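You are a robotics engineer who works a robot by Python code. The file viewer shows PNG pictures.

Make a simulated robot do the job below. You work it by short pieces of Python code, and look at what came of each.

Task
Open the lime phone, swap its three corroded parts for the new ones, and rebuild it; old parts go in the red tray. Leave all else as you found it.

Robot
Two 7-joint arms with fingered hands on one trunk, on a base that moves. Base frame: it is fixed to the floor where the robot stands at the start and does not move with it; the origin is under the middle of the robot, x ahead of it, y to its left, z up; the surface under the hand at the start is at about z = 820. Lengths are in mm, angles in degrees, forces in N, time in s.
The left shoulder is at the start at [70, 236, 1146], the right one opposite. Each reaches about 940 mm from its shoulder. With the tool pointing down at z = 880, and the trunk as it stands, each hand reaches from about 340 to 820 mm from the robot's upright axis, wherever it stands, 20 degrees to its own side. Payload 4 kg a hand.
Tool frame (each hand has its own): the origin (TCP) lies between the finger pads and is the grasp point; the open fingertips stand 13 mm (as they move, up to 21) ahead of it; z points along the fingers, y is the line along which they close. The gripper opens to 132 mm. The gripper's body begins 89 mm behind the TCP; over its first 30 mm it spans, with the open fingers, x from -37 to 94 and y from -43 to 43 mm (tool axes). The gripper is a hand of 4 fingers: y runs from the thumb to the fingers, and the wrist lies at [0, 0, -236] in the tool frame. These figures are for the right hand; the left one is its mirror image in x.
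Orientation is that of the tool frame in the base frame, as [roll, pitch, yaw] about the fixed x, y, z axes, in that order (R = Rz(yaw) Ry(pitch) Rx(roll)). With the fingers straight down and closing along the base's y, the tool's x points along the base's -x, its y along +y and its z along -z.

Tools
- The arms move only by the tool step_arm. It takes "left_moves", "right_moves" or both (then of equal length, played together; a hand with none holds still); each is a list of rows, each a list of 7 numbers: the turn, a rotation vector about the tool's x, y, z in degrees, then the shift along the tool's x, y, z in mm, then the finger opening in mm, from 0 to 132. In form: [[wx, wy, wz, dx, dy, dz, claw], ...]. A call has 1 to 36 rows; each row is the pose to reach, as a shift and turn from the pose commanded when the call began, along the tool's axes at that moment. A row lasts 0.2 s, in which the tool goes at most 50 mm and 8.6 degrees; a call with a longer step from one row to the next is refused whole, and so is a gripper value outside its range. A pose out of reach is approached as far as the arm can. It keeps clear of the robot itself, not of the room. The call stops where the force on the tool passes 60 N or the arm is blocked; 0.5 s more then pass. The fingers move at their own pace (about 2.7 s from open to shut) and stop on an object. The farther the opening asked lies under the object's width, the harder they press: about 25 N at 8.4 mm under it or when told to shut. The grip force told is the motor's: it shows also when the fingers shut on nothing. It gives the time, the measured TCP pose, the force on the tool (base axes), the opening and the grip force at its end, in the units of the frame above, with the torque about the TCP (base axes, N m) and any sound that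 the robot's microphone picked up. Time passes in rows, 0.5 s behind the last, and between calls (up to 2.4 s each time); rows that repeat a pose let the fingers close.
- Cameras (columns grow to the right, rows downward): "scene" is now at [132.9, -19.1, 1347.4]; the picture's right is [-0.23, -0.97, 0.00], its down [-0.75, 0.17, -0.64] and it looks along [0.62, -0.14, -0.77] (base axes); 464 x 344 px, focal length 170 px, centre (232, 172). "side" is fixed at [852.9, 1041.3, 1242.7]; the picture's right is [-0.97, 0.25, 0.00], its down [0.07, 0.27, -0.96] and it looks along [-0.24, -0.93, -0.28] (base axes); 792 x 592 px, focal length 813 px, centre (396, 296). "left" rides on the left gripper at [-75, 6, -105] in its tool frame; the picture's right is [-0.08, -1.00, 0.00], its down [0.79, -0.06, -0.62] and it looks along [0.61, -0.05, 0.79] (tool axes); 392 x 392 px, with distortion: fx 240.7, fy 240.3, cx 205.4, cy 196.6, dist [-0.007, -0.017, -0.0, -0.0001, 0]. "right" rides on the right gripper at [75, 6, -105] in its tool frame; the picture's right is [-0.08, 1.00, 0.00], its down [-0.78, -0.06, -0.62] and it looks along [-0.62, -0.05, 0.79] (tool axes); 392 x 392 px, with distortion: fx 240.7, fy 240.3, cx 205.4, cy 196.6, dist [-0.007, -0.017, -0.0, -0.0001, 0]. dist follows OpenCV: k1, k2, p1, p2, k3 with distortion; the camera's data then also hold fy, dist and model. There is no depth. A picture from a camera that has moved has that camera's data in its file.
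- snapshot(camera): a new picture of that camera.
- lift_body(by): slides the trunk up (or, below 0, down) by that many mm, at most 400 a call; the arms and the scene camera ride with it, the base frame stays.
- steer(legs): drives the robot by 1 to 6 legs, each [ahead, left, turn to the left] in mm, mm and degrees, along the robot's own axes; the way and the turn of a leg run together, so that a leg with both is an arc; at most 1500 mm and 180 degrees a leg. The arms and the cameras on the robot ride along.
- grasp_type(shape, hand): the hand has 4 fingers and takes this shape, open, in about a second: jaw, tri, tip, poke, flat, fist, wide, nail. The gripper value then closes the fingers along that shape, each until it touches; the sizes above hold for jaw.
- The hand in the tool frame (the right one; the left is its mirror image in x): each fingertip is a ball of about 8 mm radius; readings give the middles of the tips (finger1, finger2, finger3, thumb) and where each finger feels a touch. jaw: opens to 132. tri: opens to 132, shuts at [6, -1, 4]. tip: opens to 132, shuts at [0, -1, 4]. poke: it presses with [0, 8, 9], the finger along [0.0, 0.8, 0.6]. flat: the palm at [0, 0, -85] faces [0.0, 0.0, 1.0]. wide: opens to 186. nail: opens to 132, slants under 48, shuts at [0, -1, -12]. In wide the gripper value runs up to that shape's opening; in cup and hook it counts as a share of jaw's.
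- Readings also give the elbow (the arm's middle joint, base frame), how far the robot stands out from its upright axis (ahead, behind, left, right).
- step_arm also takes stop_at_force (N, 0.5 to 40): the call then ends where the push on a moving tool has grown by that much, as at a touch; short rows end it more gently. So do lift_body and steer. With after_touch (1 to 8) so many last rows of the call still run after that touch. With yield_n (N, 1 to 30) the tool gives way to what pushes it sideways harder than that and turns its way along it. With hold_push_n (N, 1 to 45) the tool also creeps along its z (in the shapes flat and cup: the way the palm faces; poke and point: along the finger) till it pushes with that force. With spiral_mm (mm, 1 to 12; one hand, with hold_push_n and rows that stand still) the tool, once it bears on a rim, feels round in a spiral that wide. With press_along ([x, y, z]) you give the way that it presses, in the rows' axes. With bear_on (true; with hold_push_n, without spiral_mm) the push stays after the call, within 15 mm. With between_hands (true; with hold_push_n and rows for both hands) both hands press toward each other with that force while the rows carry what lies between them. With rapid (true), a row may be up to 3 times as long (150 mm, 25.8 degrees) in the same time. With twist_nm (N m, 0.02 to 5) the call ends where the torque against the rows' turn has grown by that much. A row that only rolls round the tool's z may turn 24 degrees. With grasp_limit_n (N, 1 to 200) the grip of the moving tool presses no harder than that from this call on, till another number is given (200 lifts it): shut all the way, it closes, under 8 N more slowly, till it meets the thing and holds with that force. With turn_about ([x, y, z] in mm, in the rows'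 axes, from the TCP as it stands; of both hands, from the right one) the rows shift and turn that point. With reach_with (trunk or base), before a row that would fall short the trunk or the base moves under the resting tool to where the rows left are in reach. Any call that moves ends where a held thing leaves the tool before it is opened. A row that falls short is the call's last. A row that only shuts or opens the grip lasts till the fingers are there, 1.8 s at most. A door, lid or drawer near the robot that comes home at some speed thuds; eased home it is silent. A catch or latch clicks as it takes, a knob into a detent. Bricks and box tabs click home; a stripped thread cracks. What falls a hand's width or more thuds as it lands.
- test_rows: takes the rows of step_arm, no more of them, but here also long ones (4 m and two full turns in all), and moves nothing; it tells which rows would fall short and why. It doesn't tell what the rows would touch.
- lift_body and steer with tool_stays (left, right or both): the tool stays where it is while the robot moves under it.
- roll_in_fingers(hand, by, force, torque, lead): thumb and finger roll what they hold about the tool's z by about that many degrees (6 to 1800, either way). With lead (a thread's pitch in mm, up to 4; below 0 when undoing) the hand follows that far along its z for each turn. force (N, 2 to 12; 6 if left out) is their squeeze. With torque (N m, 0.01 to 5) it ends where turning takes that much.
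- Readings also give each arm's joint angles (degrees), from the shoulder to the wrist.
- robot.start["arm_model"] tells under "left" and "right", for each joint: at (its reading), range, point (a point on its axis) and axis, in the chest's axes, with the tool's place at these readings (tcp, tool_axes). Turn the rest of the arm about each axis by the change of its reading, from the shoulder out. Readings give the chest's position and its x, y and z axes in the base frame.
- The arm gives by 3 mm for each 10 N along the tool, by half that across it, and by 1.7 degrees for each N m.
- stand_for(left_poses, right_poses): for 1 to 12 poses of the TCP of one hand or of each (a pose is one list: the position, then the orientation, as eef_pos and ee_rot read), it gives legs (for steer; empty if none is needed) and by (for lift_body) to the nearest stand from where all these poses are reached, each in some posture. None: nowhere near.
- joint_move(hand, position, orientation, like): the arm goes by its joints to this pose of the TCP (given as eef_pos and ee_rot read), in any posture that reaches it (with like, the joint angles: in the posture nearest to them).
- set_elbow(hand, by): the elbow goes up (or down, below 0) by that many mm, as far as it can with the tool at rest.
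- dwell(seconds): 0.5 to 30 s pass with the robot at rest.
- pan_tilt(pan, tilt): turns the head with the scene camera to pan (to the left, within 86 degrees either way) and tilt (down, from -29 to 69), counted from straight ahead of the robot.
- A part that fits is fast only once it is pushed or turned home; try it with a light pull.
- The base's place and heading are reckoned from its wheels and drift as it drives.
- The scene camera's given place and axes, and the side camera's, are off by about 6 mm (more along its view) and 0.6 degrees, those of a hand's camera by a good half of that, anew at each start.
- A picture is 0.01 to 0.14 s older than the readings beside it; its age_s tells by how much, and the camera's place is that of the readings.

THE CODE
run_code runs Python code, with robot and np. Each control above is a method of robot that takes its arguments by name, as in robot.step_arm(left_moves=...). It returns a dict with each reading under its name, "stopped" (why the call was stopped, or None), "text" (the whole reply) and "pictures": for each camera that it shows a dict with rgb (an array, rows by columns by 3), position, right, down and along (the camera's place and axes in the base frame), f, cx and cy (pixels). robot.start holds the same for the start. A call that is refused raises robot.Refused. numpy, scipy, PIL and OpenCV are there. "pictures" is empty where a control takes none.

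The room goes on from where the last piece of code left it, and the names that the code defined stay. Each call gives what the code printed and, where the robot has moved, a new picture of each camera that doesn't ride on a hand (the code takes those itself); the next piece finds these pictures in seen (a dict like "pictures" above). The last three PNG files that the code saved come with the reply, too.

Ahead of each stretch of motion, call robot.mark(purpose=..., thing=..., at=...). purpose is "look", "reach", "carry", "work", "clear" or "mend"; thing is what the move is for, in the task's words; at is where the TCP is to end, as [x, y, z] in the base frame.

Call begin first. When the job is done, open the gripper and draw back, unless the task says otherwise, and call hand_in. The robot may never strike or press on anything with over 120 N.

Request:
begin()

```text
The code runs in /workdir/runs/start0.
t: 0.0
left_eef_pos: [470.8, 116.8, 976.3]
left_ee_rot: [180.0, -0.2, 180.0]
left_contact_force: [0.5, 0.1, 0.8]
left_moment: [0.0, -0.05, 0.02]
left_width: 131.6
left_gripper_force: 0.1
left_shape: jaw
left_fingertips: [[-22.7, 74.2, 5.2], [-0.2, 73.9, 5.2], [23.0, 74.6, 5.1], [-0.1, -76.0, 4.2]]
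left_joint angles: [120.1, 29.5, -101.8, 111.5, -83.7, 25.4, -99.3]
left_elbow: [350.1, 377.7, 1300.3]
right_eef_pos: [463.8, -337.9, 975.7]
right_ee_rot: [-180.0, 0.0, 180.0]
right_contact_force: [0.6, 0.4, 0.2]
right_moment: [0.03, 0.0, -0.02]
right_width: 132.0
right_gripper_force: 0.0
right_shape: jaw
right_fingertips: [[23.6, 74.9, 4.9], [0.1, 73.7, 4.8], [-22.6, 74.0, 4.5], [-0.7, -74.4, 3.5]]
right_joint angles: [-24.7, 136.5, 26.1, 116.6, -62.7, 32.9, 55.7]
right_elbow: [204.3, -464.6, 1370.3]
trunk travel left (down, up): [-625.0, 315.0]
robot x, y, heading: [-0.9, -0.1, -0.1]
stands out: [571.0, 288.0, 448.0, 550.0]
chest position: [2.6, 0.2, 1145.7]
chest axes: [[1.0, 0.0, -0.0032], [0.0, 1.0, 0.0007], [0.0032, -0.0007, 1.0]]
head pan, tilt: [-13.0, 50.2]
at 0 s; pictures: scene, side
```

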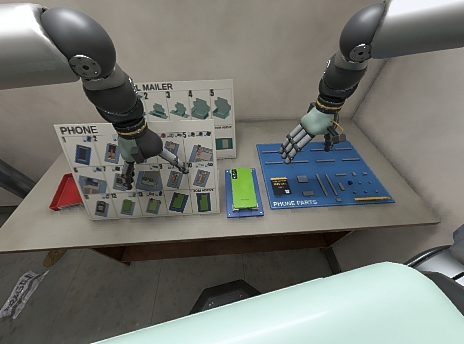

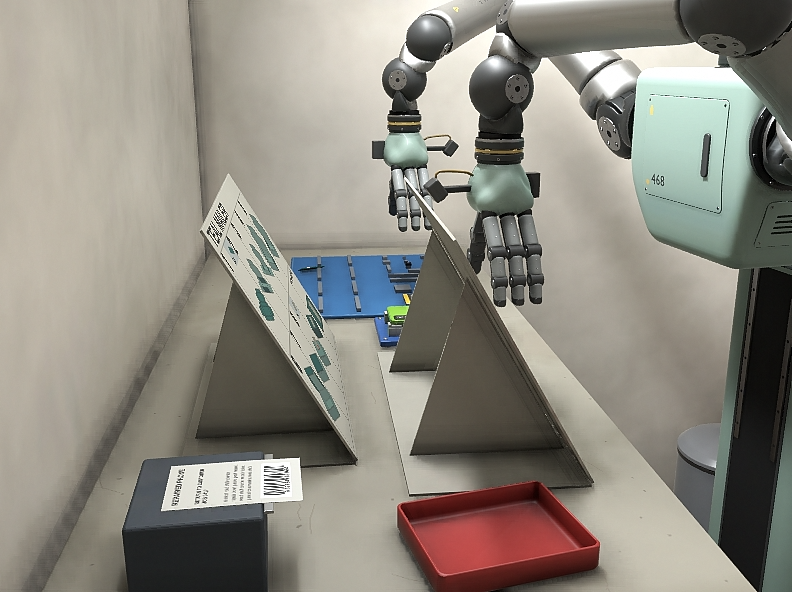

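```python
from PIL import Image
import cv2, os, json
print(robot.start.keys())
def save(pic,name,scale=1,crop=None):
    im=Image.fromarray(np.asarray(pic['rgb']).astype(np.uint8))
    if crop: im=im.crop(crop)
    if scale!=1: im=im.resize((int(im.width*scale),int(im.height*scale)),Image.LANCZOS)
    im.save(name)
P={}
for c in ['scene','left','right']:
    r=robot.snapshot(camera=c)
    print(r.keys())
    P[c]=r['pictures'][c]
    print({k:v for k,v in P[c].items() if k!='rgb'})
save(P['scene'],'scene.png',3)
save(P['left'],'left.png',2.5)
save(P['right'],'right.png',2.5)
print(robot.start['arm_model'])
print(os.getcwd())
```

```text
dict_keys(['stopped', 'text', 't', 'left_eef_pos', 'left_ee_rot', 'left_contact_force', 'left_moment', 'left_width', 'left_gripper_force', 'left_shape', 'left_fingertips', 'left_joint angles', 'left_elbow', 'right_eef_pos', 'right_ee_rot', 'right_contact_force', 'right_moment', 'right_width', 'right_gripper_force', 'right_shape', 'right_fingertips', 'right_joint angles', 'right_elbow', 'trunk travel left (down, up)', 'robot x, y, heading', 'stands out', 'chest position', 'chest axes', 'head pan, tilt', 'pictures', 'arm_model'])
dict_keys(['stopped', 'text', 'taken', 'pictures'])
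{'position': array([ 132.9,  -19.1, 1347.4]), 'right': array([-2.257e-01, -9.742e-01,  1.000e-04]), 'down': array([-0.7501,  0.1737, -0.6382]), 'along': array([ 0.6217, -0.1441, -0.7699]), 'f': 170.1, 'cx': 232.0, 'cy': 172.0, 'age_s': 0.037}
dict_keys(['stopped', 'text', 'taken', 'pictures'])
{'position': array([ 544.9,  121.5, 1081.9]), 'right': array([ 0.0762, -0.9971, -0.002 ]), 'down': array([-0.7849, -0.0611,  0.6167]), 'along': array([-0.615 , -0.0454, -0.7873]), 'f': 240.7, 'cx': 205.4, 'cy': 196.6, 'fy': 240.3, 'dist': array([-0.007 , -0.017 , -0.    , -0.0001,  0.    ]), 'model': 'radial', 'age_s': 0.027}
dict_keys(['stopped', 'text', 'taken', 'pictures'])
{'position': array([ 390.2, -333.8, 1080.8]), 'right': array([7.82e-02, 9.97e-01, 8.00e-04]), 'down': array([ 0.7852, -0.062 ,  0.6162]), 'along': array([ 0.6143, -0.0476, -0.7876]), 'f': 240.7, 'cx': 205.4, 'cy': 196.6, 'fy': 240.3, 'dist': array([-0.007 , -0.017 , -0.    , -0.0001,  0.    ]), 'model': 'radial', 'age_s': 0.021}
{'left': {'at': [120.14, 29.52, -101.76, 111.51, -83.68, 25.38, -99.3], 'range': [[-66.0, 170.0], [-23.0, 147.0], [-147.0, 147.0], [2.0, 144.0], [-84.0, 84.0], [-115.0, 115.0], [-172.0, 172.0]], 'point': [[66.3, 163.0, 0.4], [66.3, 236.3, 0.3], [144.6, 287.7, 46.1], [343.5, 380.8, 155.0], [429.6, 112.7, 141.2], [463.2, 118.1, 70.5], [463.5, 118.0, 15.5]], 'axis': [[0.0, -1.0, 0.0007], [-0.5049, 0.0006, 0.8632], [-0.7511, -0.493, -0.439], [0.4075, 0.1768, -0.8959], [-0.8892, -0.1463, -0.4334], [-0.1616, 0.9868, -0.0016], [-0.0054, 0.0007, 1.0]], 'slides': [False, False, False, False, False, False, False], 'tcp': [464.5, 117.9, -165.8], 'tool_axes': [[-1.0, -0.0001, -0.0054], [-0.0001, 1.0, -0.0007], [0.0054, -0.0007, -1.0]]}, 'right': {'at': [-24.69, 136.46, 26.11, 116.61, -62.68, 32.86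, 55.74], 'range': [[-66.0, 170.0], [-23.0, 147.0], [-147.0, 147.0], [2.0, 144.0], [-84.0, 84.0], [-115.0, 115.0], [-172.0, 172.0]], 'point': [[66.3, -161.5, 0.6], [66.3, -234.7, 0.7], [97.6, -306.5, 69.4], [200.3, -463.8, 226.9], [420.4, -312.4, 137.0], [456.0, -336.4, 71.3], [456.3, -336.5, 16.3]], 'axis': [[0.0, -1.0, 0.0007], [-0.9099, 0.0003, 0.4147], [0.3007, -0.6884, 0.6601], [-0.1439, 0.6515, 0.7449], [0.6911, -0.4726, 0.5468], [0.5632, 0.8263, 0.0023], [0.0054, -0.0009, -1.0]], 'slides': [False, False, False, False, False, False, False], 'tcp': [457.3, -336.7, -165.1], 'tool_axes': [[-1.0, 0.0004, -0.0054], [0.0004, 1.0, -0.0009], [0.0054, -0.0009, -1.0]]}}
/workdir/runs/start0
at 0 s; pictures: scene.png, left.png, right.png
```

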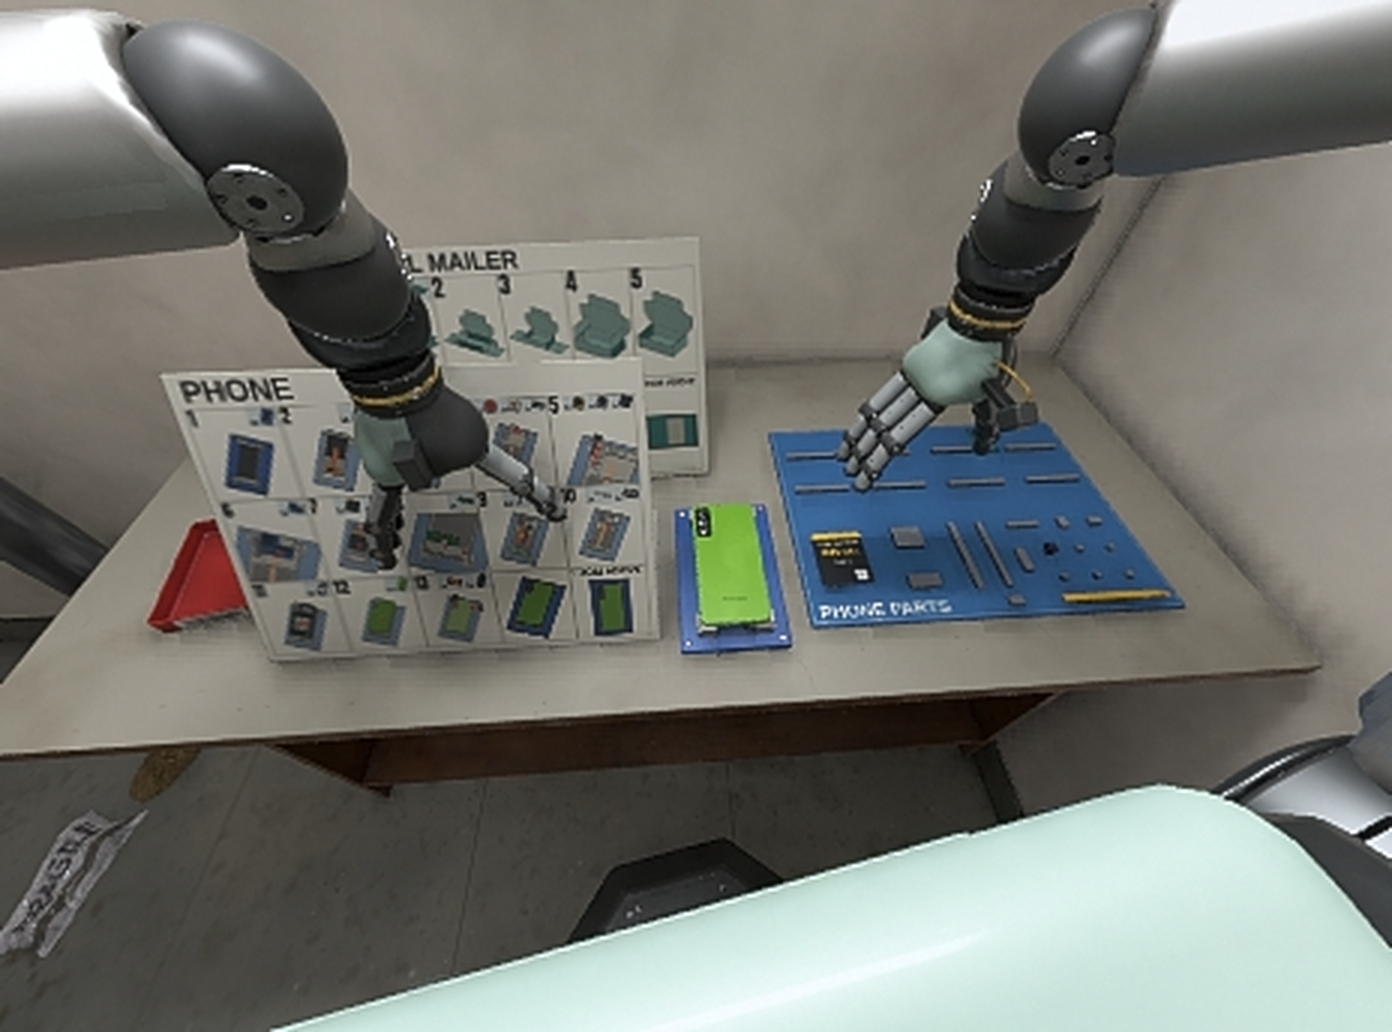

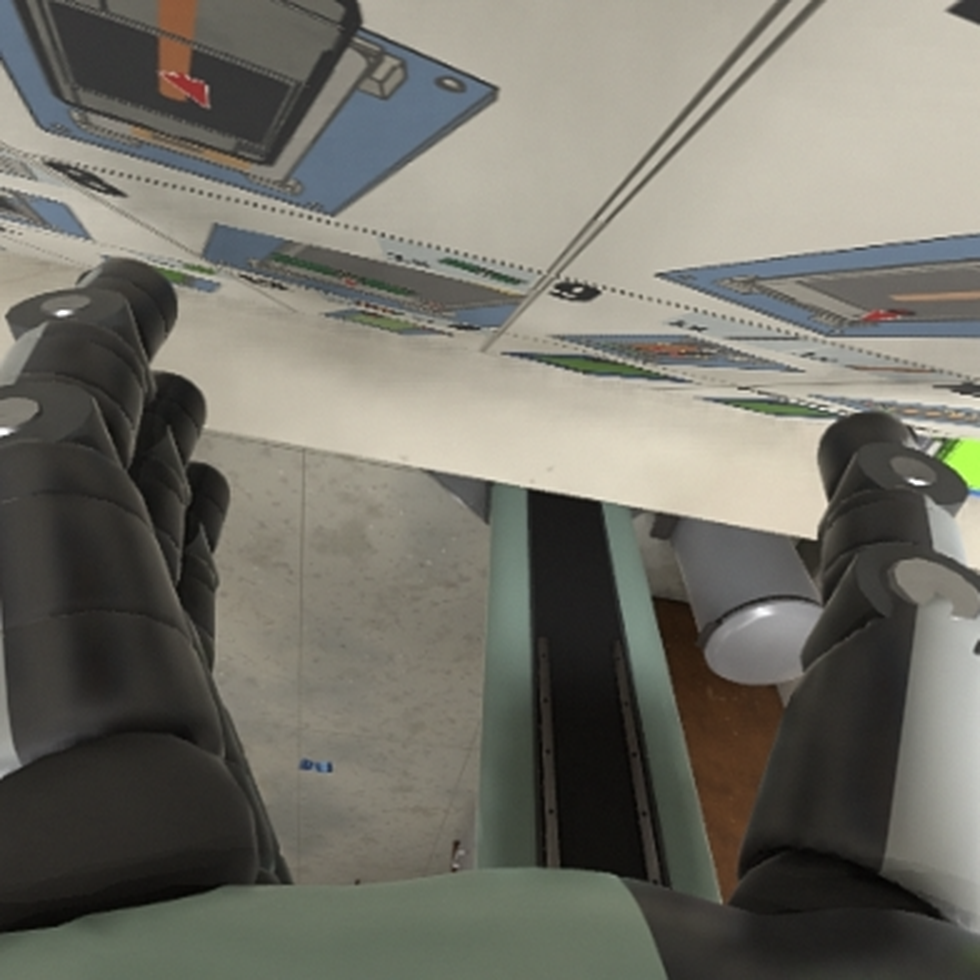

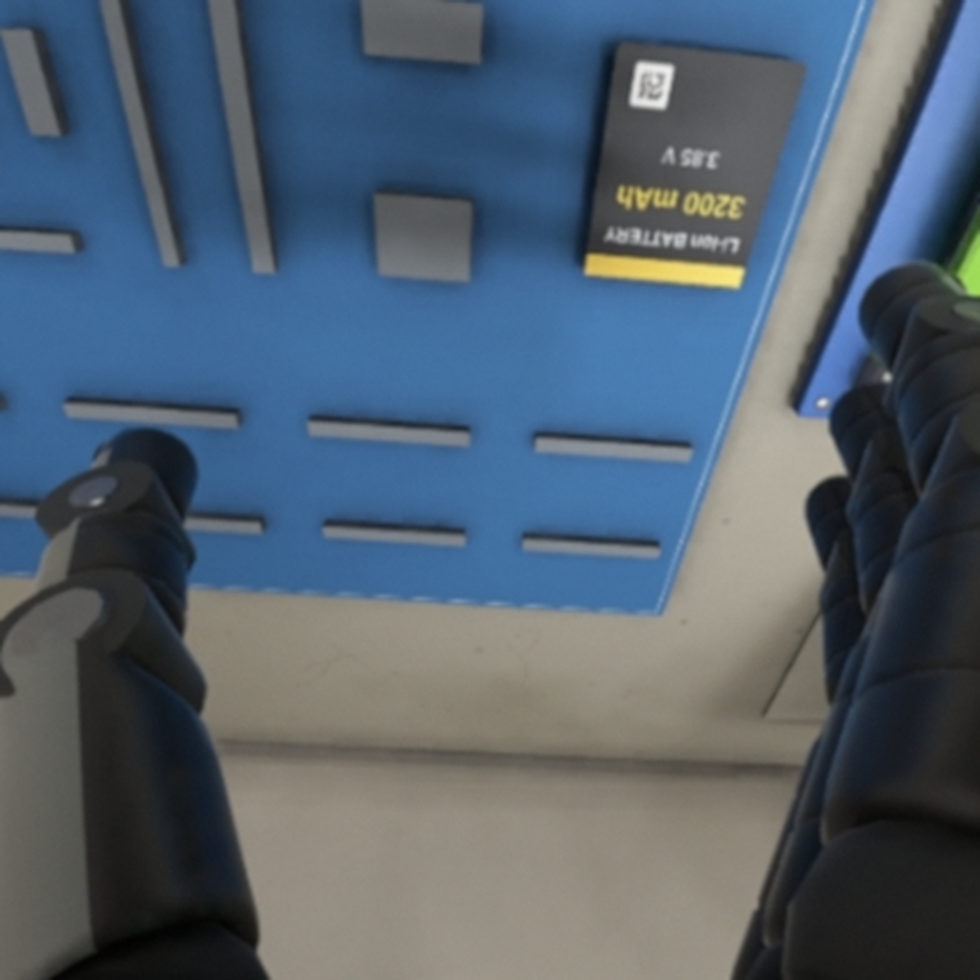

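```python
P['side']=robot.snapshot(camera='side')['pictures']['side']
print({k:v for k,v in P['side'].items() if k!='rgb'})
save(P['scene'],'a.png',8,(45,115,230,228))
save(P['scene'],'b.png',8,(215,135,405,228))
save(P['side'],'c.png',6,(270,235,470,360))
```

```text
{'position': array([ 852.9, 1041.3, 1242.7]), 'right': array([-0.9671,  0.2543,  0.    ]), 'down': array([ 0.0713,  0.2711, -0.9599]), 'along': array([-0.2441, -0.9283, -0.2803]), 'f': 813.3, 'cx': 396.0, 'cy': 296.0, 'age_s': 0.12}
at 0 s; pictures: a.png, b.png, c.png
```

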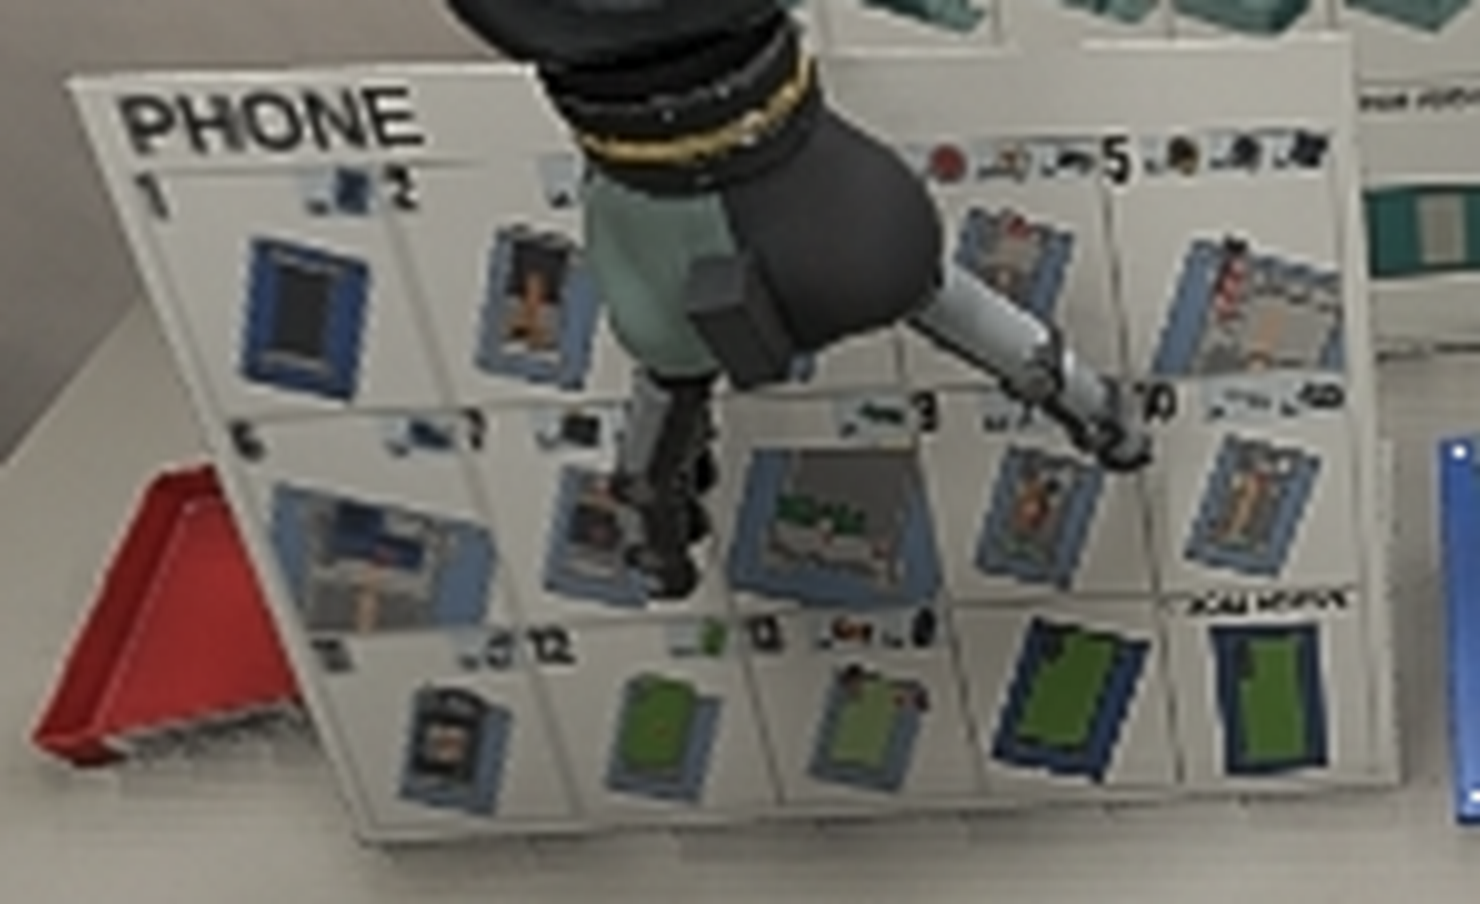

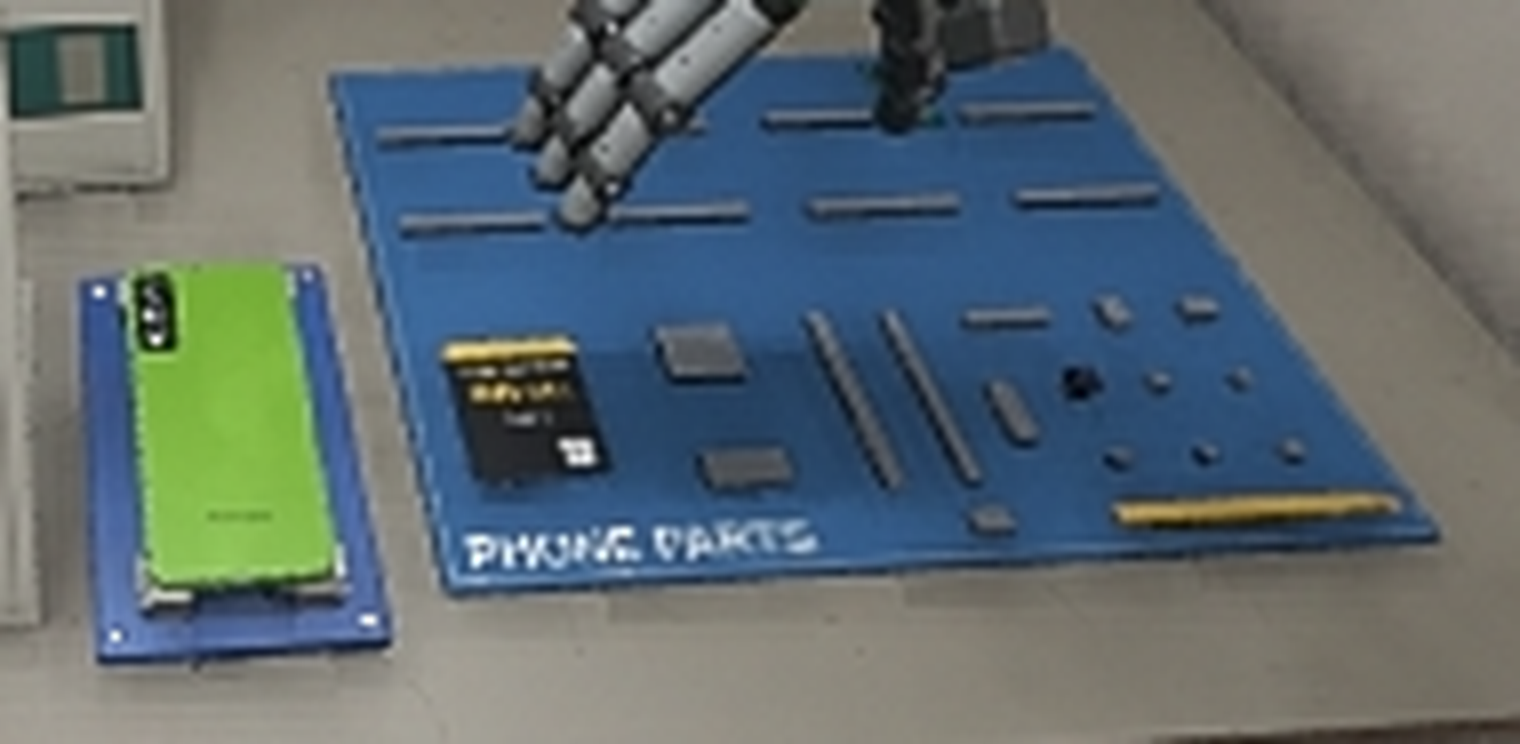

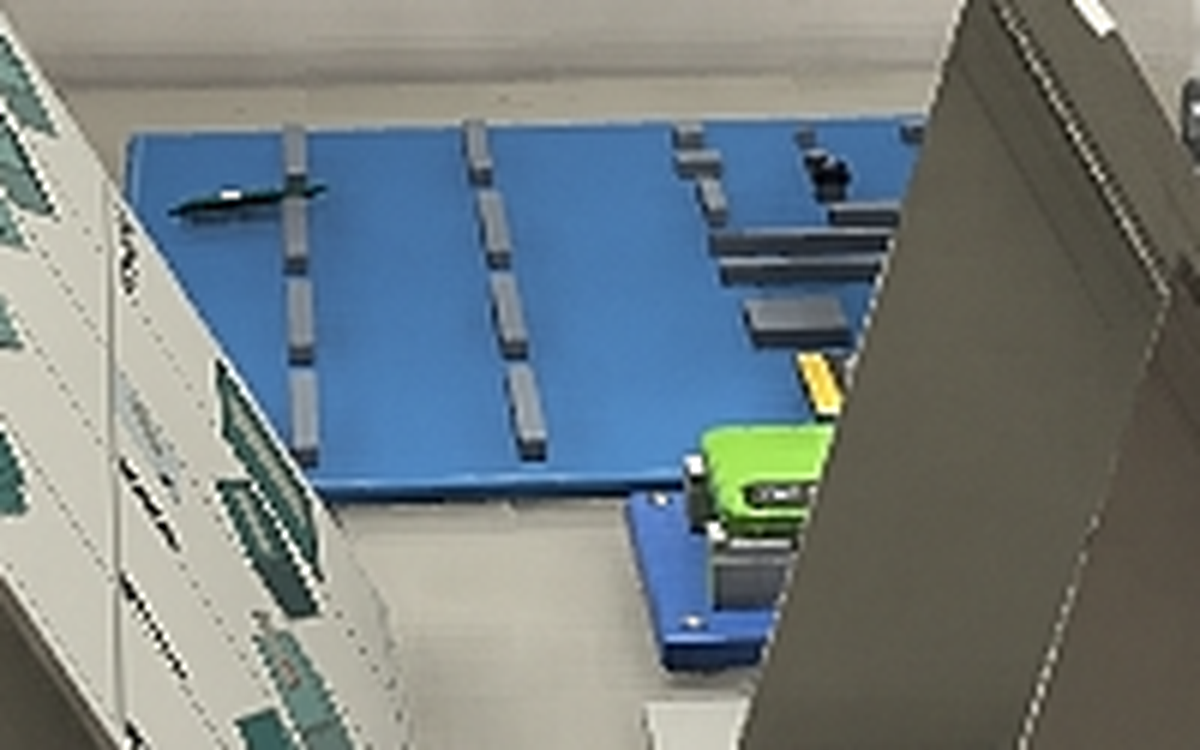

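```python
from scipy.spatial.transform import Rotation as Rot, Slerp
np.set_printoptions(precision=2,suppress=True,linewidth=160)
def camR(p): return np.stack([p['right'],p['down'],p['along']],1)
def ray(p,u,v):
    fy=p.get('fy',p['f'])
    x=(u-p['cx'])/p['f']; y=(v-p['cy'])/fy
    if 'dist' in p:
        k1,k2=p['dist'][0],p['dist'][1]
        x0,y0=x,y
        for i in range(10):
            r2=x*x+y*y; d=1+k1*r2+k2*r2*r2
            x,y=x0/d,y0/d
    d=camR(p)@np.array([x,y,1.]); return np.array(p['position'],float),d/np.linalg.norm(d)
def onz(p,u,v,z):
    o,d=ray(p,u,v); return o+d*(z-o[2])/d[2]
def proj(p,X):
    X=np.atleast_2d(X).astype(float); c=(X-p['position'])@camR(p)
    x=c[:,0]/c[:,2]; y=c[:,1]/c[:,2]
    if 'dist' in p:
        r2=x*x+y*y; d=1+p['dist'][0]*r2+p['dist'][1]*r2*r2; x=x*d;y=y*d
    return np.stack([x*p['f']+p['cx'],y*p.get('fy',p['f'])+p['cy']],1)
def tri(*obs):
    A=np.zeros((3,3));b=np.zeros(3);rs=[]
    for p,u,v in obs:
        o,d=ray(p,u,v);M=np.eye(3)-np.outer(d,d);A+=M;b+=M@o;rs.append((M,o))
    X=np.linalg.solve(A,b); return X,[round(float(np.linalg.norm(M@(X-o))),2) for M,o in rs]
S=P['scene'];D=P['side']
print('board bottom',onz(S,90.6,220,820),onz(S,220,213.4,820),onz(D,593,485,820))
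print('top far',tri((S,214,119.5),(D,405,177)))
print('top near',tri((S,53.75,124.75),(D,458,243)))
print('tray',[onz(D,*q,850) for q in [(398,505),(540,482),(599,545),(440,577)]])
print('jig',[onz(S,215+u/8,135+v/8,826) for u,v in [(82,280),(323,268),(390,643),(97,655)]])
print('phone',[onz(S,215+u/8,135+v/8,845) for u,v in [(128,268),(285,262),(332,580),(148,587)]])
print('mat',[onz(S,215+u/8,135+v/8,823) for u,v in [(330,75),(1075,48),(1440,535),(448,592)]])
print(robot.start['text'])
```

```text
board bottom [464.66 377.66 820.  ] [392.29 -37.97 820.  ] [465.12 366.4  820.  ]
top far (array([ 547.36,  -64.4 , 1080.  ]), [2.89, 2.89])
top near (array([ 613.3 ,  353.73, 1080.83]), [0.39, 0.39])
tray [array([682.88, 401.91, 850.  ]), array([539.4 , 396.05, 850.  ]), array([535.79, 506.59, 850.  ]), array([678.49, 514.53, 850.  ])]
jig [array([570.23, -92.61, 826.  ]), array([ 550.51, -213.09,  826.  ]), array([ 349.99, -176.56,  826.  ]), array([372.01, -58.2 , 826.  ])]
phone [array([ 556.76, -113.33,  845.  ]), array([ 543.2, -189.1,  845. ]), array([ 373.59, -157.16,  845.  ]), array([387.49, -83.15, 845.  ])]
mat [array([ 692.8 , -264.04,  823.  ]), array([ 616.49, -699.54,  823.  ]), array([ 295.64, -641.75,  823.  ]), array([ 367.65, -209.35,  823.  ])]
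t: 0.0
left_eef_pos: [470.8, 116.8, 976.3]
left_ee_rot: [180.0, -0.2, 180.0]
left_contact_force: [0.5, 0.1, 0.8]
left_moment: [0.0, -0.05, 0.02]
left_width: 131.6
left_gripper_force: 0.1
left_shape: jaw
left_fingertips: [[-22.7, 74.2, 5.2], [-0.2, 73.9, 5.2], [23.0, 74.6, 5.1], [-0.1, -76.0, 4.2]]
left_joint angles: [120.1, 29.5, -101.8, 111.5, -83.7, 25.4, -99.3]
left_elbow: [350.1, 377.7, 1300.3]
right_eef_pos: [463.8, -337.9, 975.7]
right_ee_rot: [-180.0, 0.0, 180.0]
right_contact_force: [0.6, 0.4, 0.2]
right_moment: [0.03, 0.0, -0.02]
right_width: 132.0
right_gripper_force: 0.0
right_shape: jaw
right_fingertips: [[23.6, 74.9, 4.9], [0.1, 73.7, 4.8], [-22.6, 74.0, 4.5], [-0.7, -74.4, 3.5]]
right_joint angles: [-24.7, 136.5, 26.1, 116.6, -62.7, 32.9, 55.7]
right_elbow: [204.3, -464.6, 1370.3]
trunk travel left (down, up): [-625.0, 315.0]
robot x, y, heading: [-0.9, -0.1, -0.1]
stands out: [571.0, 288.0, 448.0, 550.0]
chest position: [2.6, 0.2, 1145.7]
chest axes: [[1.0, 0.0, -0.0032], [0.0, 1.0, 0.0007], [0.0032, -0.0007, 1.0]]
head pan, tilt: [-13.0, 50.2]
at 0 s; pictures: none, as the robot has not moved
```

```python
ST={'r':robot.start}
def RM(rpy): return Rot.from_euler('xyz',rpy,degrees=True).as_matrix()
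def RPY(R): return Rot.from_matrix(R).as_euler('xyz',degrees=True)
def rv(v): return Rot.from_rotvec(np.radians(v)).as_matrix()
def pose(h): r=ST['r']; return np.array(r[h+'_eef_pos'],float),RM(r[h+'_ee_rot'])
CMD={h:pose(h) for h in ['left','right']}
CLAW={'left':132.,'right':132.}
def upd(r):
    if 'left_eef_pos' in r: ST['r']=r
    return r
def brief(r,h):
    print(h,'t',r['t'],'stop',r['stopped'],'pos',r[h+'_eef_pos'],'rot',r[h+'_ee_rot'],'F',r[h+'_contact_force'],'M',r[h+'_moment'],'w',r[h+'_width'],'g',r[h+'_gripper_force'])
    for l in r['text'].split('\n'):
        k=l.split(':')[0]
        if k not in robot.start and l.strip(): print('   ',l)
def torow(h,p,R,c,base=None):
    p0,R0=base if base else CMD[h]
    return [float(x) for x in list(np.degrees(Rot.from_matrix(R0.T@R).as_rotvec()))+list(R0.T@(p-p0))+[c]]
def path(h,wps,step=40,astep=7.5,smooth=True,start=None):
    """wps: list of (p,R,claw); returns list of poses; eased in and out"""
    p0,R0=start if start else CMD[h]
    pts=[(p0,R0,CLAW[h])]
    for w in wps:
        pts.append((np.array(w[0],float) if w[0] is not None else pts[-1][0], w[1] if w[1] is not None else pts[-1][1], w[2] if len(w)>2 and w[2] is not None else pts[-1][2]))
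    L=[0]
    for a,b in zip(pts[:-1],pts[1:]):
        L.append(L[-1]+max(np.linalg.norm(b[0]-a[0])/step,np.degrees(Rot.from_matrix(a[1].T@b[1]).magnitude())/astep,1e-3))
    T=L[-1]
    n=max(1,int(np.ceil(T+(1 if smooth and T>1 else 0))))
    if smooth and n>2:
        w=np.ones(n); w[0]=w[-1]=0.5; s=np.cumsum(w)/w.sum()*T
    else: s=np.arange(1,n+1)/n*T
    sl=Slerp(L,Rot.from_matrix([q[1] for q in pts])); PP=np.array([q[0] for q in pts]); C=[q[2] for q in pts]
    s=np.clip(s,0,T)
    return [(np.array([np.interp(x,L,PP[:,i]) for i in range(3)]),sl(x).as_matrix(),float(np.interp(x,L,C))) for x in s]
def test(h,poses):
    r=robot.test_rows(**{h+'_moves':[torow(h,*q) for q in poses]}); return r['text']
def run(h,poses,quiet=False,**kw):
    r=None
    for i in range(0,len(poses),36):
        ch=poses[i:i+36]
        r=upd(robot.step_arm(**{h+'_moves':[torow(h,*q) for q in ch]},**kw))
        CLAW[h]=ch[-1][2]
        if r['stopped'] or any(k in kw for k in ['hold_push_n','yield_n']):
            CMD[h]=pose(h)
            if r['stopped']: break
        else:
            CMD[h]=(ch[-1][0].copy(),ch[-1][1].copy())
            if np.linalg.norm(pose(h)[0]-CMD[h][0])>8: print('FAR from command'); CMD[h]=pose(h); break
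    if not quiet: brief(r,h)
    return r
def go(h,wps,step=40,astep=7.5,**kw): return run(h,path(h,wps,step,astep),**kw)
PICS={}
def snap(c,name=None,scale=2.5,rot=0):
    p=robot.snapshot(camera=c)['pictures'][c]
    if c in CMD: p['tcp']=pose(c)
    if name:
        PICS[name]=p
        im=Image.fromarray(np.asarray(p['rgb']).astype(np.uint8)); im=im.resize((int(im.width*scale),int(im.height*scale)),Image.LANCZOS)
        if rot: im=im.rotate(rot)
        im.save(name+'.png')
    return p
B0=np.array([428.5,167,820.]); bl=np.array([0.170,0.9854,0]); bu=np.array([0.9854,-0.170,0]); ez=np.array([0,0,1.])
bt=0.5*bu+0.866*ez; bn=-0.866*bu+0.5*ez
def bd(X): X=np.atleast_2d(X)-B0; return np.stack([X@bl,X@bt,X@bn],1)
Rd=RM([180,0,180])
Rb=rv([0,0,-9.8])@Rd
for name,R in [('pitch60',rv(-60*bl)@Rb),('pitch75',rv(-75*bl)@Rb),('roll90p50',rv(-50*bl)@rv([0,0,90])@Rb),('roll180p45',rv(-45*bl)@rv([0,0,180])@Rb)]:
    print(name,R.round(2).tolist())
    for l,t in [(110,50),(-110,50),(110,150),(-110,200)]:
        p=B0+l*bl+t*bt+45*bn
        print(l,t,p,test('left',[(p,R,132)]))
```

```text
pitch60 [[-0.49, 0.17, 0.85], [0.09, 0.99, -0.15], [-0.87, 0.0, -0.5]]
110 50 [433.43 277.77 885.8 ] left hand would fall short: row 1 (row 1: joint 4 at its end (1 is at the shoulder); short by 102.0 mm and 32.0 degrees; the last pose is in reach with the trunk moved by 100.0 mm; with reach_with the robot looks for a place from which the rows are in reach)
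left fingertips at the last pose, as now bent (base frame): [[461.0, 349.0, 904.0], [450.0, 350.0, 884.0], [438.0, 352.0, 864.0], [423.0, 203.0, 884.0]]
-110 50 [396.03  60.98 885.8 ] left hand would fall short: row 1 (row 1: joint 4, 5 at its end (1 is at the shoulder); short by 64.0 mm and 30.0 degrees; the last pose is in reach with the trunk moved by 100.0 mm; with reach_with the robot looks for a place from which the rows are in reach)
left fingertips at the last pose, as now bent (base frame): [[423.0, 132.0, 904.0], [412.0, 134.0, 884.0], [401.0, 136.0, 864.0], [386.0, -14.0, 884.0]]
110 150 [482.7  269.27 972.4 ] left hand would fall short: row 1 (row 1: joint 4 at its end (1 is at the shoulder); short by 66.0 mm and 26.0 degrees; the last pose is in reach with the trunk moved by 150.0 mm; with reach_with the robot looks for a place from which the rows are in reach)
left fingertips at the last pose, as now bent (base frame): [[510.0, 340.0, 991.0], [498.0, 342.0, 971.0], [487.0, 344.0, 951.0], [472.0, 194.0, 971.0]]
-110 200 [ 469.94   48.23 1015.7 ] left hand would fall short: row 1 (row 1: joint 4, 5 at its end (1 is at the shoulder); short by 18.0 mm and 15.0 degrees; the last pose is in reach with the trunk moved by -150.0 mm; with reach_with the robot looks for a place from which the rows are in reach)
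left fingertips at the last pose, as now bent (base frame): [[497.0, 119.0, 1034.0], [486.0, 121.0, 1014.0], [474.0, 123.0, 994.0], [459.0, -27.0, 1014.0]]
pitch75 [[-0.26, 0.17, 0.95], [0.04, 0.99, -0.16], [-0.97, 0.0, -0.26]]
110 50 [433.43 277.77 885.8 ] left hand would fall short: row 1 (row 1: joint 4 at its end (1 is at the shoulder); short by 116.0 mm and 47.0 degrees; the last pose is in reach with the trunk moved by 50.0 mm; with reach_with the robot looks for a place from which the rows are in reach)
left fingertips at the last pose, as now bent (base frame): [[456.0, 349.0, 908.0], [450.0, 350.0, 885.0], [444.0, 351.0, 863.0], [424.0, 203.0, 885.0]]
-110 50 [396.03  60.98 885.8 ] left hand would fall short: row 1 (row 1: joint 4, 5 at its end (1 is at the shoulder); short by 75.0 mm and 43.0 degrees; the last pose is in reach with the trunk moved by 50.0 mm; with reach_with the robot looks for a place from which the rows are in reach)
left fingertips at the last pose, as now bent (base frame): [[418.0, 133.0, 907.0], [413.0, 134.0, 885.0], [407.0, 135.0, 863.0], [386.0, -14.0, 885.0]]
110 150 [482.7  269.27 972.4 ] left hand would fall short: row 1 (row 1: joint 4 at its end (1 is at the shoulder); short by 83.0 mm and 41.0 degrees; the last pose is in reach with the trunk moved by 100.0 mm; with reach_with the robot looks for a place from which the rows are in reach)
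left fingertips at the last pose, as now bent (base frame): [[505.0, 341.0, 994.0], [499.0, 342.0, 972.0], [493.0, 343.0, 950.0], [472.0, 194.0, 972.0]]
-110 200 [ 469.94   48.23 1015.7 ] left hand would fall short: row 1 (row 1: joint 4, 5 at its end (1 is at the shoulder); short by 32.0 mm and 31.0 degrees; the last pose is in reach with the trunk moved by 150.0 mm; with reach_with the robot looks for a place from which the rows are in reach)
left fingertips at the last pose, as now bent (base frame): [[492.0, 120.0, 1038.0], [486.0, 121.0, 1015.0], [480.0, 122.0, 993.0], [460.0, -27.0, 1015.0]]
roll90p50 [[-0.17, -0.63, 0.75], [-0.99, 0.11, -0.13], [-0.0, -0.77, -0.64]]
110 50 [433.43 277.77 885.8 ] left hand would fall short: row 1 (row 1: joint 4 at its end (1 is at the shoulder); short by 82.0 mm and 41.0 degrees; the last pose is in reach with the trunk moved by 100.0 mm; with reach_with the robot looks for a place from which the rows are in reach)
left fingertips at the last pose, as now bent (base frame): [[394.0, 308.0, 826.0], [390.0, 286.0, 826.0], [386.0, 263.0, 826.0], [484.0, 269.0, 942.0]]
-110 50 [396.03  60.98 885.8 ] left hand would fall short: row 1 (row 1: joint 4, 5 at its end (1 is at the shoulder); short by 58.0 mm and 42.0 degrees; the last pose is in reach with the trunk moved by 100.0 mm; with reach_with the robot looks for a place from which the rows are in reach)
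left fingertips at the last pose, as now bent (base frame): [[356.0, 92.0, 826.0], [352.0, 69.0, 826.0], [349.0, 46.0, 826.0], [446.0, 53.0, 942.0]]
110 150 [482.7  269.27 972.4 ] left hand would fall short: row 1 (row 1: joint 4 at its end (1 is at the shoulder); short by 39.0 mm and 24.0 degrees; the last pose is in reach with the trunk moved by -150.0 mm; with reach_with the robot looks for a place from which the rows are in reach)
left fingertips at the last pose, as now bent (base frame): [[443.0, 300.0, 913.0], [439.0, 277.0, 913.0], [435.0, 255.0, 913.0], [533.0, 261.0, 1029.0]]
-110 200 [ 469.94   48.23 1015.7 ] left hand would fall short: row 1 (row 1: joint 4, 5 at its end (1 is at the shoulder); short by 4.0 mm and 6.0 degrees; the last pose is in reach with the trunk moved by -50.0 mm; with reach_with the robot looks for a place from which the rows are in reach)
left fingertips at the last pose, as now bent (base frame): [[430.0, 79.0, 956.0], [426.0, 56.0, 956.0], [422.0, 33.0, 956.0], [520.0, 40.0, 1072.0]]
roll180p45 [[0.7, -0.17, 0.7], [-0.12, -0.99, -0.12], [0.71, -0.0, -0.71]]
110 50 [433.43 277.77 885.8 ] left hand would fall short: row 1 (row 1: joint 4 at its end (1 is at the shoulder); short by 58.0 mm and 53.0 degrees; the last pose is in reach with the trunk moved by 100.0 mm; with reach_with the robot looks for a place from which the rows are in reach)
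left fingertips at the last pose, as now bent (base frame): [[408.0, 208.0, 867.0], [424.0, 205.0, 883.0], [440.0, 202.0, 899.0], [448.0, 353.0, 884.0]]
-110 50 [396.03  60.98 885.8 ] left hand would fall short: row 1 (row 1: joint 4 at its end (1 is at the shoulder); short by 56.0 mm and 73.0 degrees; the last pose is in reach with the trunk moved by 100.0 mm; with reach_with the robot looks for a place from which the rows are in reach)
left fingertips at the last pose, as now bent (base frame): [[370.0, -9.0, 866.0], [386.0, -12.0, 883.0], [402.0, -15.0, 899.0], [411.0, 136.0, 884.0]]
110 150 [482.7  269.27 972.4 ] left hand would fall short: row 1 (row 1: joint 4 at its end (1 is at the shoulder); short by 24.0 mm and 28.0 degrees; the last pose is in reach with the trunk moved by 100.0 mm; with reach_with the robot looks for a place from which the rows are in reach)
left fingertips at the last pose, as now bent (base frame): [[457.0, 199.0, 953.0], [473.0, 196.0, 970.0], [488.0, 193.0, 986.0], [497.0, 344.0, 970.0]]
-110 200 [ 469.94   48.23 1015.7 ] every row is in reach
left fingertips at the last pose, as now bent (base frame): [[444.0, -22.0, 997.0], [460.0, -25.0, 1013.0], [476.0, -28.0, 1029.0], [484.0, 123.0, 1014.0]]
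at 0 s; pictures: scene, side
```

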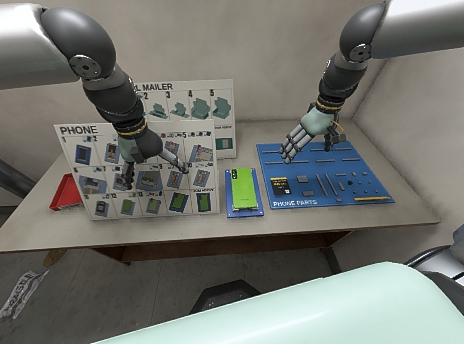

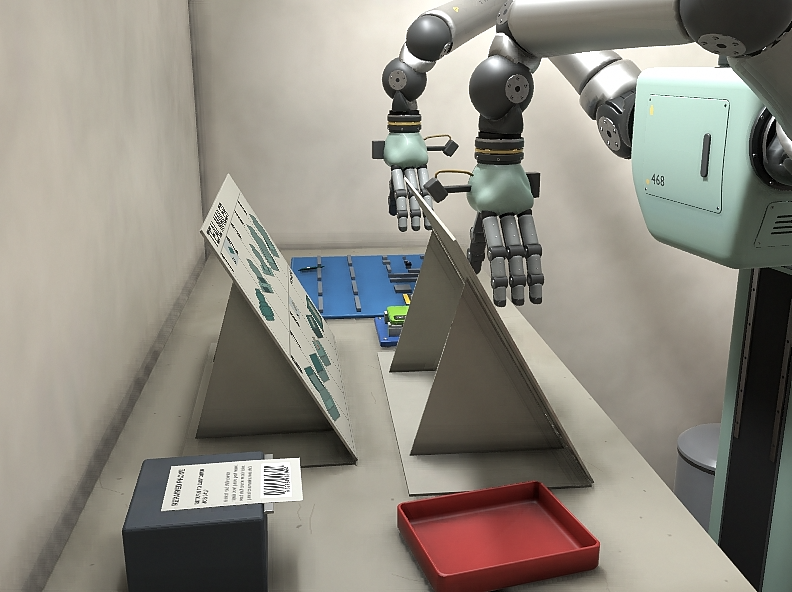

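```python
AM=robot.start['arm_model']
from scipy.optimize import least_squares
def chest():
    r=ST['r']; return np.array(r['chest position'],float),np.array(r['chest axes'],float).T
def fk(h,q,ch=None):
    m=AM[h]; R=np.eye(3); t=np.zeros(3); pts=[]
    for i in range(7):
        a=np.array(m['axis'][i]); a=a/np.linalg.norm(a); p=np.array(m['point'][i])
        pts.append(R@p+t)
        Ri=rv(a*(q[i]-m['at'][i])); t=R@(p-Ri@p)+t; R=R@Ri
    c,C=ch if ch else chest()
    return C@(R@np.array(m['tcp'])+t)+c, C@R@np.array(m['tool_axes']).T, [C@x+c for x in pts]
def ik(h,p,R,q0=None,ch=None,w=0.02):
    q0=np.array(q0 if q0 is not None else ST['r'][h+'_joint angles'],float); rg=np.array(AM[h]['range'])
    def f(q):
        a,B,_=fk(h,q,ch); return np.r_[a-p,np.degrees(Rot.from_matrix(B@R.T).as_rotvec())*4,w*(q-q0)]
    s=least_squares(f,np.clip(q0,rg[:,0]+1.1,rg[:,1]-1.1),bounds=(rg[:,0]+1,rg[:,1]-1))
    return s.x,np.linalg.norm(s.fun[:6])
print(fk('left',AM['left']['at'])[:2])
for pit in [20,30,40]:
  R=rv(-pit*bl)@rv([0,0,180])@Rb
  for l,t in [(110,60),(0,60),(-110,60),(110,130),(0,130),(-110,130),(110,220),(-110,220)]:
    p=B0+l*bl+t*bt+45*bn
    q,e=ik('left',p,R,[120,30,-100,110,-80,25,80]); print(pit,l,t,p.round(),q.round(),round(e,1))
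```

```text
(array([466.57, 118.22, 978.5 ]), array([[-1., -0.,  0.],
       [-0.,  1.,  0.],
       [-0.,  0., -1.]]))
20 110 60 [438. 277. 894.] [ 115.   69. -108.  139.  -77.   -7.   60.] 0.0
20 0 60 [420. 169. 894.] [106.  46. -97. 143. -83.  -9.  87.] 0.3
20 -110 60 [401.  60. 894.] [ 114.   21. -102.  138.  -77.   -7.  107.] 0.0
20 110 130 [473. 271. 955.] [ 121.   64. -105.  132.  -80.    2.   59.] 0.0
20 0 130 [454. 163. 955.] [ 121.   45. -102.  136.  -78.    2.   82.] 0.0
20 -110 130 [435.  54. 955.] [120.  24. -98. 131. -78.   3.  98.] 0.0
20 110 220 [ 517.  263. 1033.] [ 130.   56. -105.  119.  -83.   12.   54.] 0.0
20 -110 220 [ 480.   47. 1033.] [126.  24. -96. 119. -80.  13.  87.] 0.0
30 110 60 [438. 277. 894.] [ 75.  74. -65. 143. -83. -18.  55.] 10.8
30 0 60 [420. 169. 894.] [104.  46. -97. 143. -83. -17.  87.] 26.9
30 -110 60 [401.  60. 894.] [ 112.   17. -102.  143.  -83.  -18.  117.] 6.2
30 110 130 [473. 271. 955.] [ 120.   70. -103.  140.  -77.   -8.   60.] 0.0
30 0 130 [454. 163. 955.] [114.  47. -95. 143. -83. -10.  87.] 2.9
30 -110 130 [435.  54. 955.] [121.  22. -99. 139. -79.  -8. 108.] 0.0
30 110 220 [ 517.  263. 1033.] [ 127.   62. -100.  128.  -81.    2.   57.] 0.0
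30 -110 220 [ 480.   47. 1033.] [127.  25. -95. 127. -79.   3.  94.] 0.0
40 110 60 [438. 277. 894.] [ 24.  71. -13. 143. -83. -26.  42.] 31.3
40 0 60 [420. 169. 894.] [100.  45. -98. 143. -83. -28.  87.] 51.8
40 -110 60 [401.  60. 894.] [ 117.    5. -111.  143.  -83.  -26.  130.] 25.7
40 110 130 [473. 271. 955.] [ 75.  74. -56. 143. -83. -18.  55.] 13.0
40 0 130 [454. 163. 955.] [111.  47. -95. 143. -83. -18.  87.] 29.4
40 -110 130 [435.  54. 955.] [ 121.   16. -102.  143.  -83.  -18.  118.] 8.3
40 110 220 [ 517.  263. 1033.] [125.  69. -99. 136. -76.  -8.  59.] 0.0
40 -110 220 [ 480.   47. 1033.] [127.  24. -96. 135. -81.  -9. 103.] 0.0
at 0 s; pictures: none, as the robot has not moved
```

```python
def handpts(h,shape='jaw'):
    s=-1 if h=='left' else 1
    ym=82 if shape=='jaw' else 111
    pts=[[x,y,z] for x in (-33,33) for y in (-10,ym) for z in (-70,13)]+[[x,-85,z] for x in(-12,12) for z in (-40,13)]
    pts+=[[s*x,y,z] for x in (-45,97) for y in (-20,30) for z in (-125,-85)]
    pts+=[[x,y,-236] for x in(-45,45) for y in(-45,45)]
    return np.array(pts,float)
def boardclear(h,poses,shape='jaw'):
    out=[]
    for p,R,c in poses:
        b=bd(handpts(h,shape)@R.T+p)
        dl=np.maximum(np.abs(b[:,0])-212,0); dt=np.maximum(b[:,1]-300,0)
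        d=np.sqrt(dl**2+dt**2+b[:,2]**2)*np.where((dl==0)&(dt==0)&(b[:,2]<0),-1,1)
        out.append(int(d.min()))
    return out
RL=rv(-22*bl)@rv([0,0,180])@Rb
look=lambda l,t,n=50: B0+l*bl+t*bt+n*bn
wps=[([430,150,990],rv([0,0,25])@Rd,132),([405,215,990],rv([0,0,85])@Rd,132),([430,270,985],rv(-10*bl)@rv([0,0,140])@Rd,132),(look(125,160),RL,132)]
pp=path('left',wps,astep=8.3)
print(len(pp),boardclear('left',pp)); print(test('left',pp))
print(boardclear('left',[(*CMD['left'],132)]))
```

```text
22 [-1, 13, 20, 22, 20, 18, 18, 20, 23, 28, 31, 29, 30, 31, 34, 38, 43, 45, 41, 34, 24, 19]
every row is in reach
left fingertips at the last pose, as now bent (base frame): [[453.0, 215.0, 971.0], [474.0, 211.0, 980.0], [495.0, 208.0, 988.0], [499.0, 359.0, 981.0]]
[-8]
at 0 s; pictures: scene, side
```

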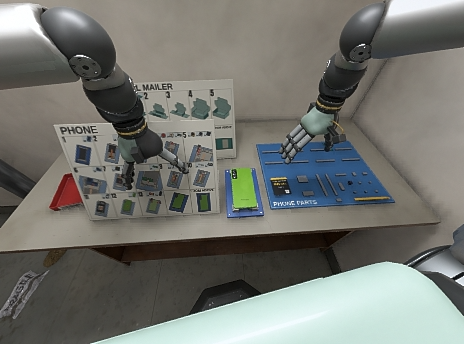

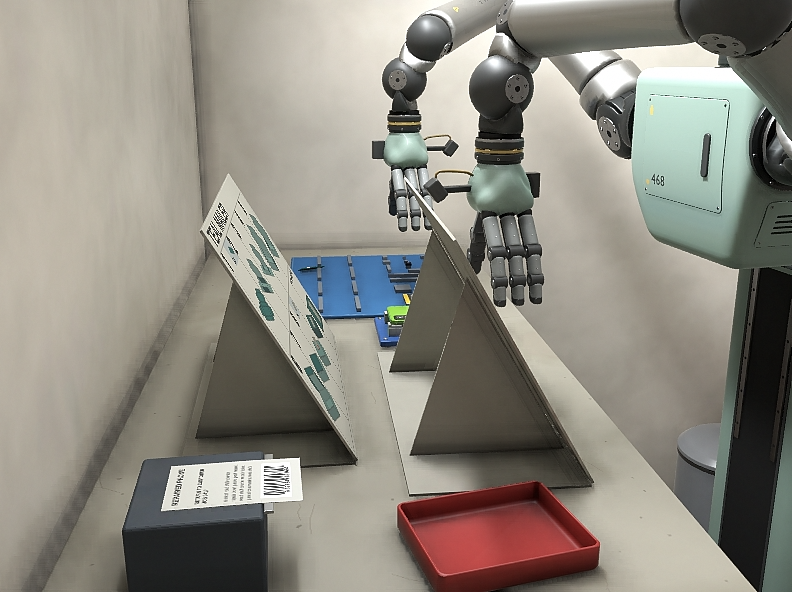

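```python
wps=[([440,130,985],rv([0,0,8])@Rd,132),([402,215,990],rv([0,0,85])@Rd,132),([430,270,985],rv(-10*bl)@rv([0,0,140])@Rd,132),(look(120,160),RL,132)]
pp=path('left',wps,astep=8.3)
print(boardclear('left',pp))
robot.mark(purpose='look',thing='phone guide board',at=list(map(float,look(120,160))))
r=run('left',pp)
snap('left','g1',3.5,180)
```

```text
[8, 26, 22, 19, 17, 17, 18, 20, 24, 30, 33, 31, 31, 33, 35, 39, 44, 45, 41, 34, 24, 19]
left t 5.8 stop None pos [484.1, 279.3, 985.8] rot [-180.0, -22.3, -9.7] F [-0.4, -0.4, -0.1] M [-0.04, 0.0, -0.03] w 131.6 g 0.0
    left joints allow a turn about the tool's z of: [230.0, -110.0]
at 6 s; pictures: scene, side, g1.png
```

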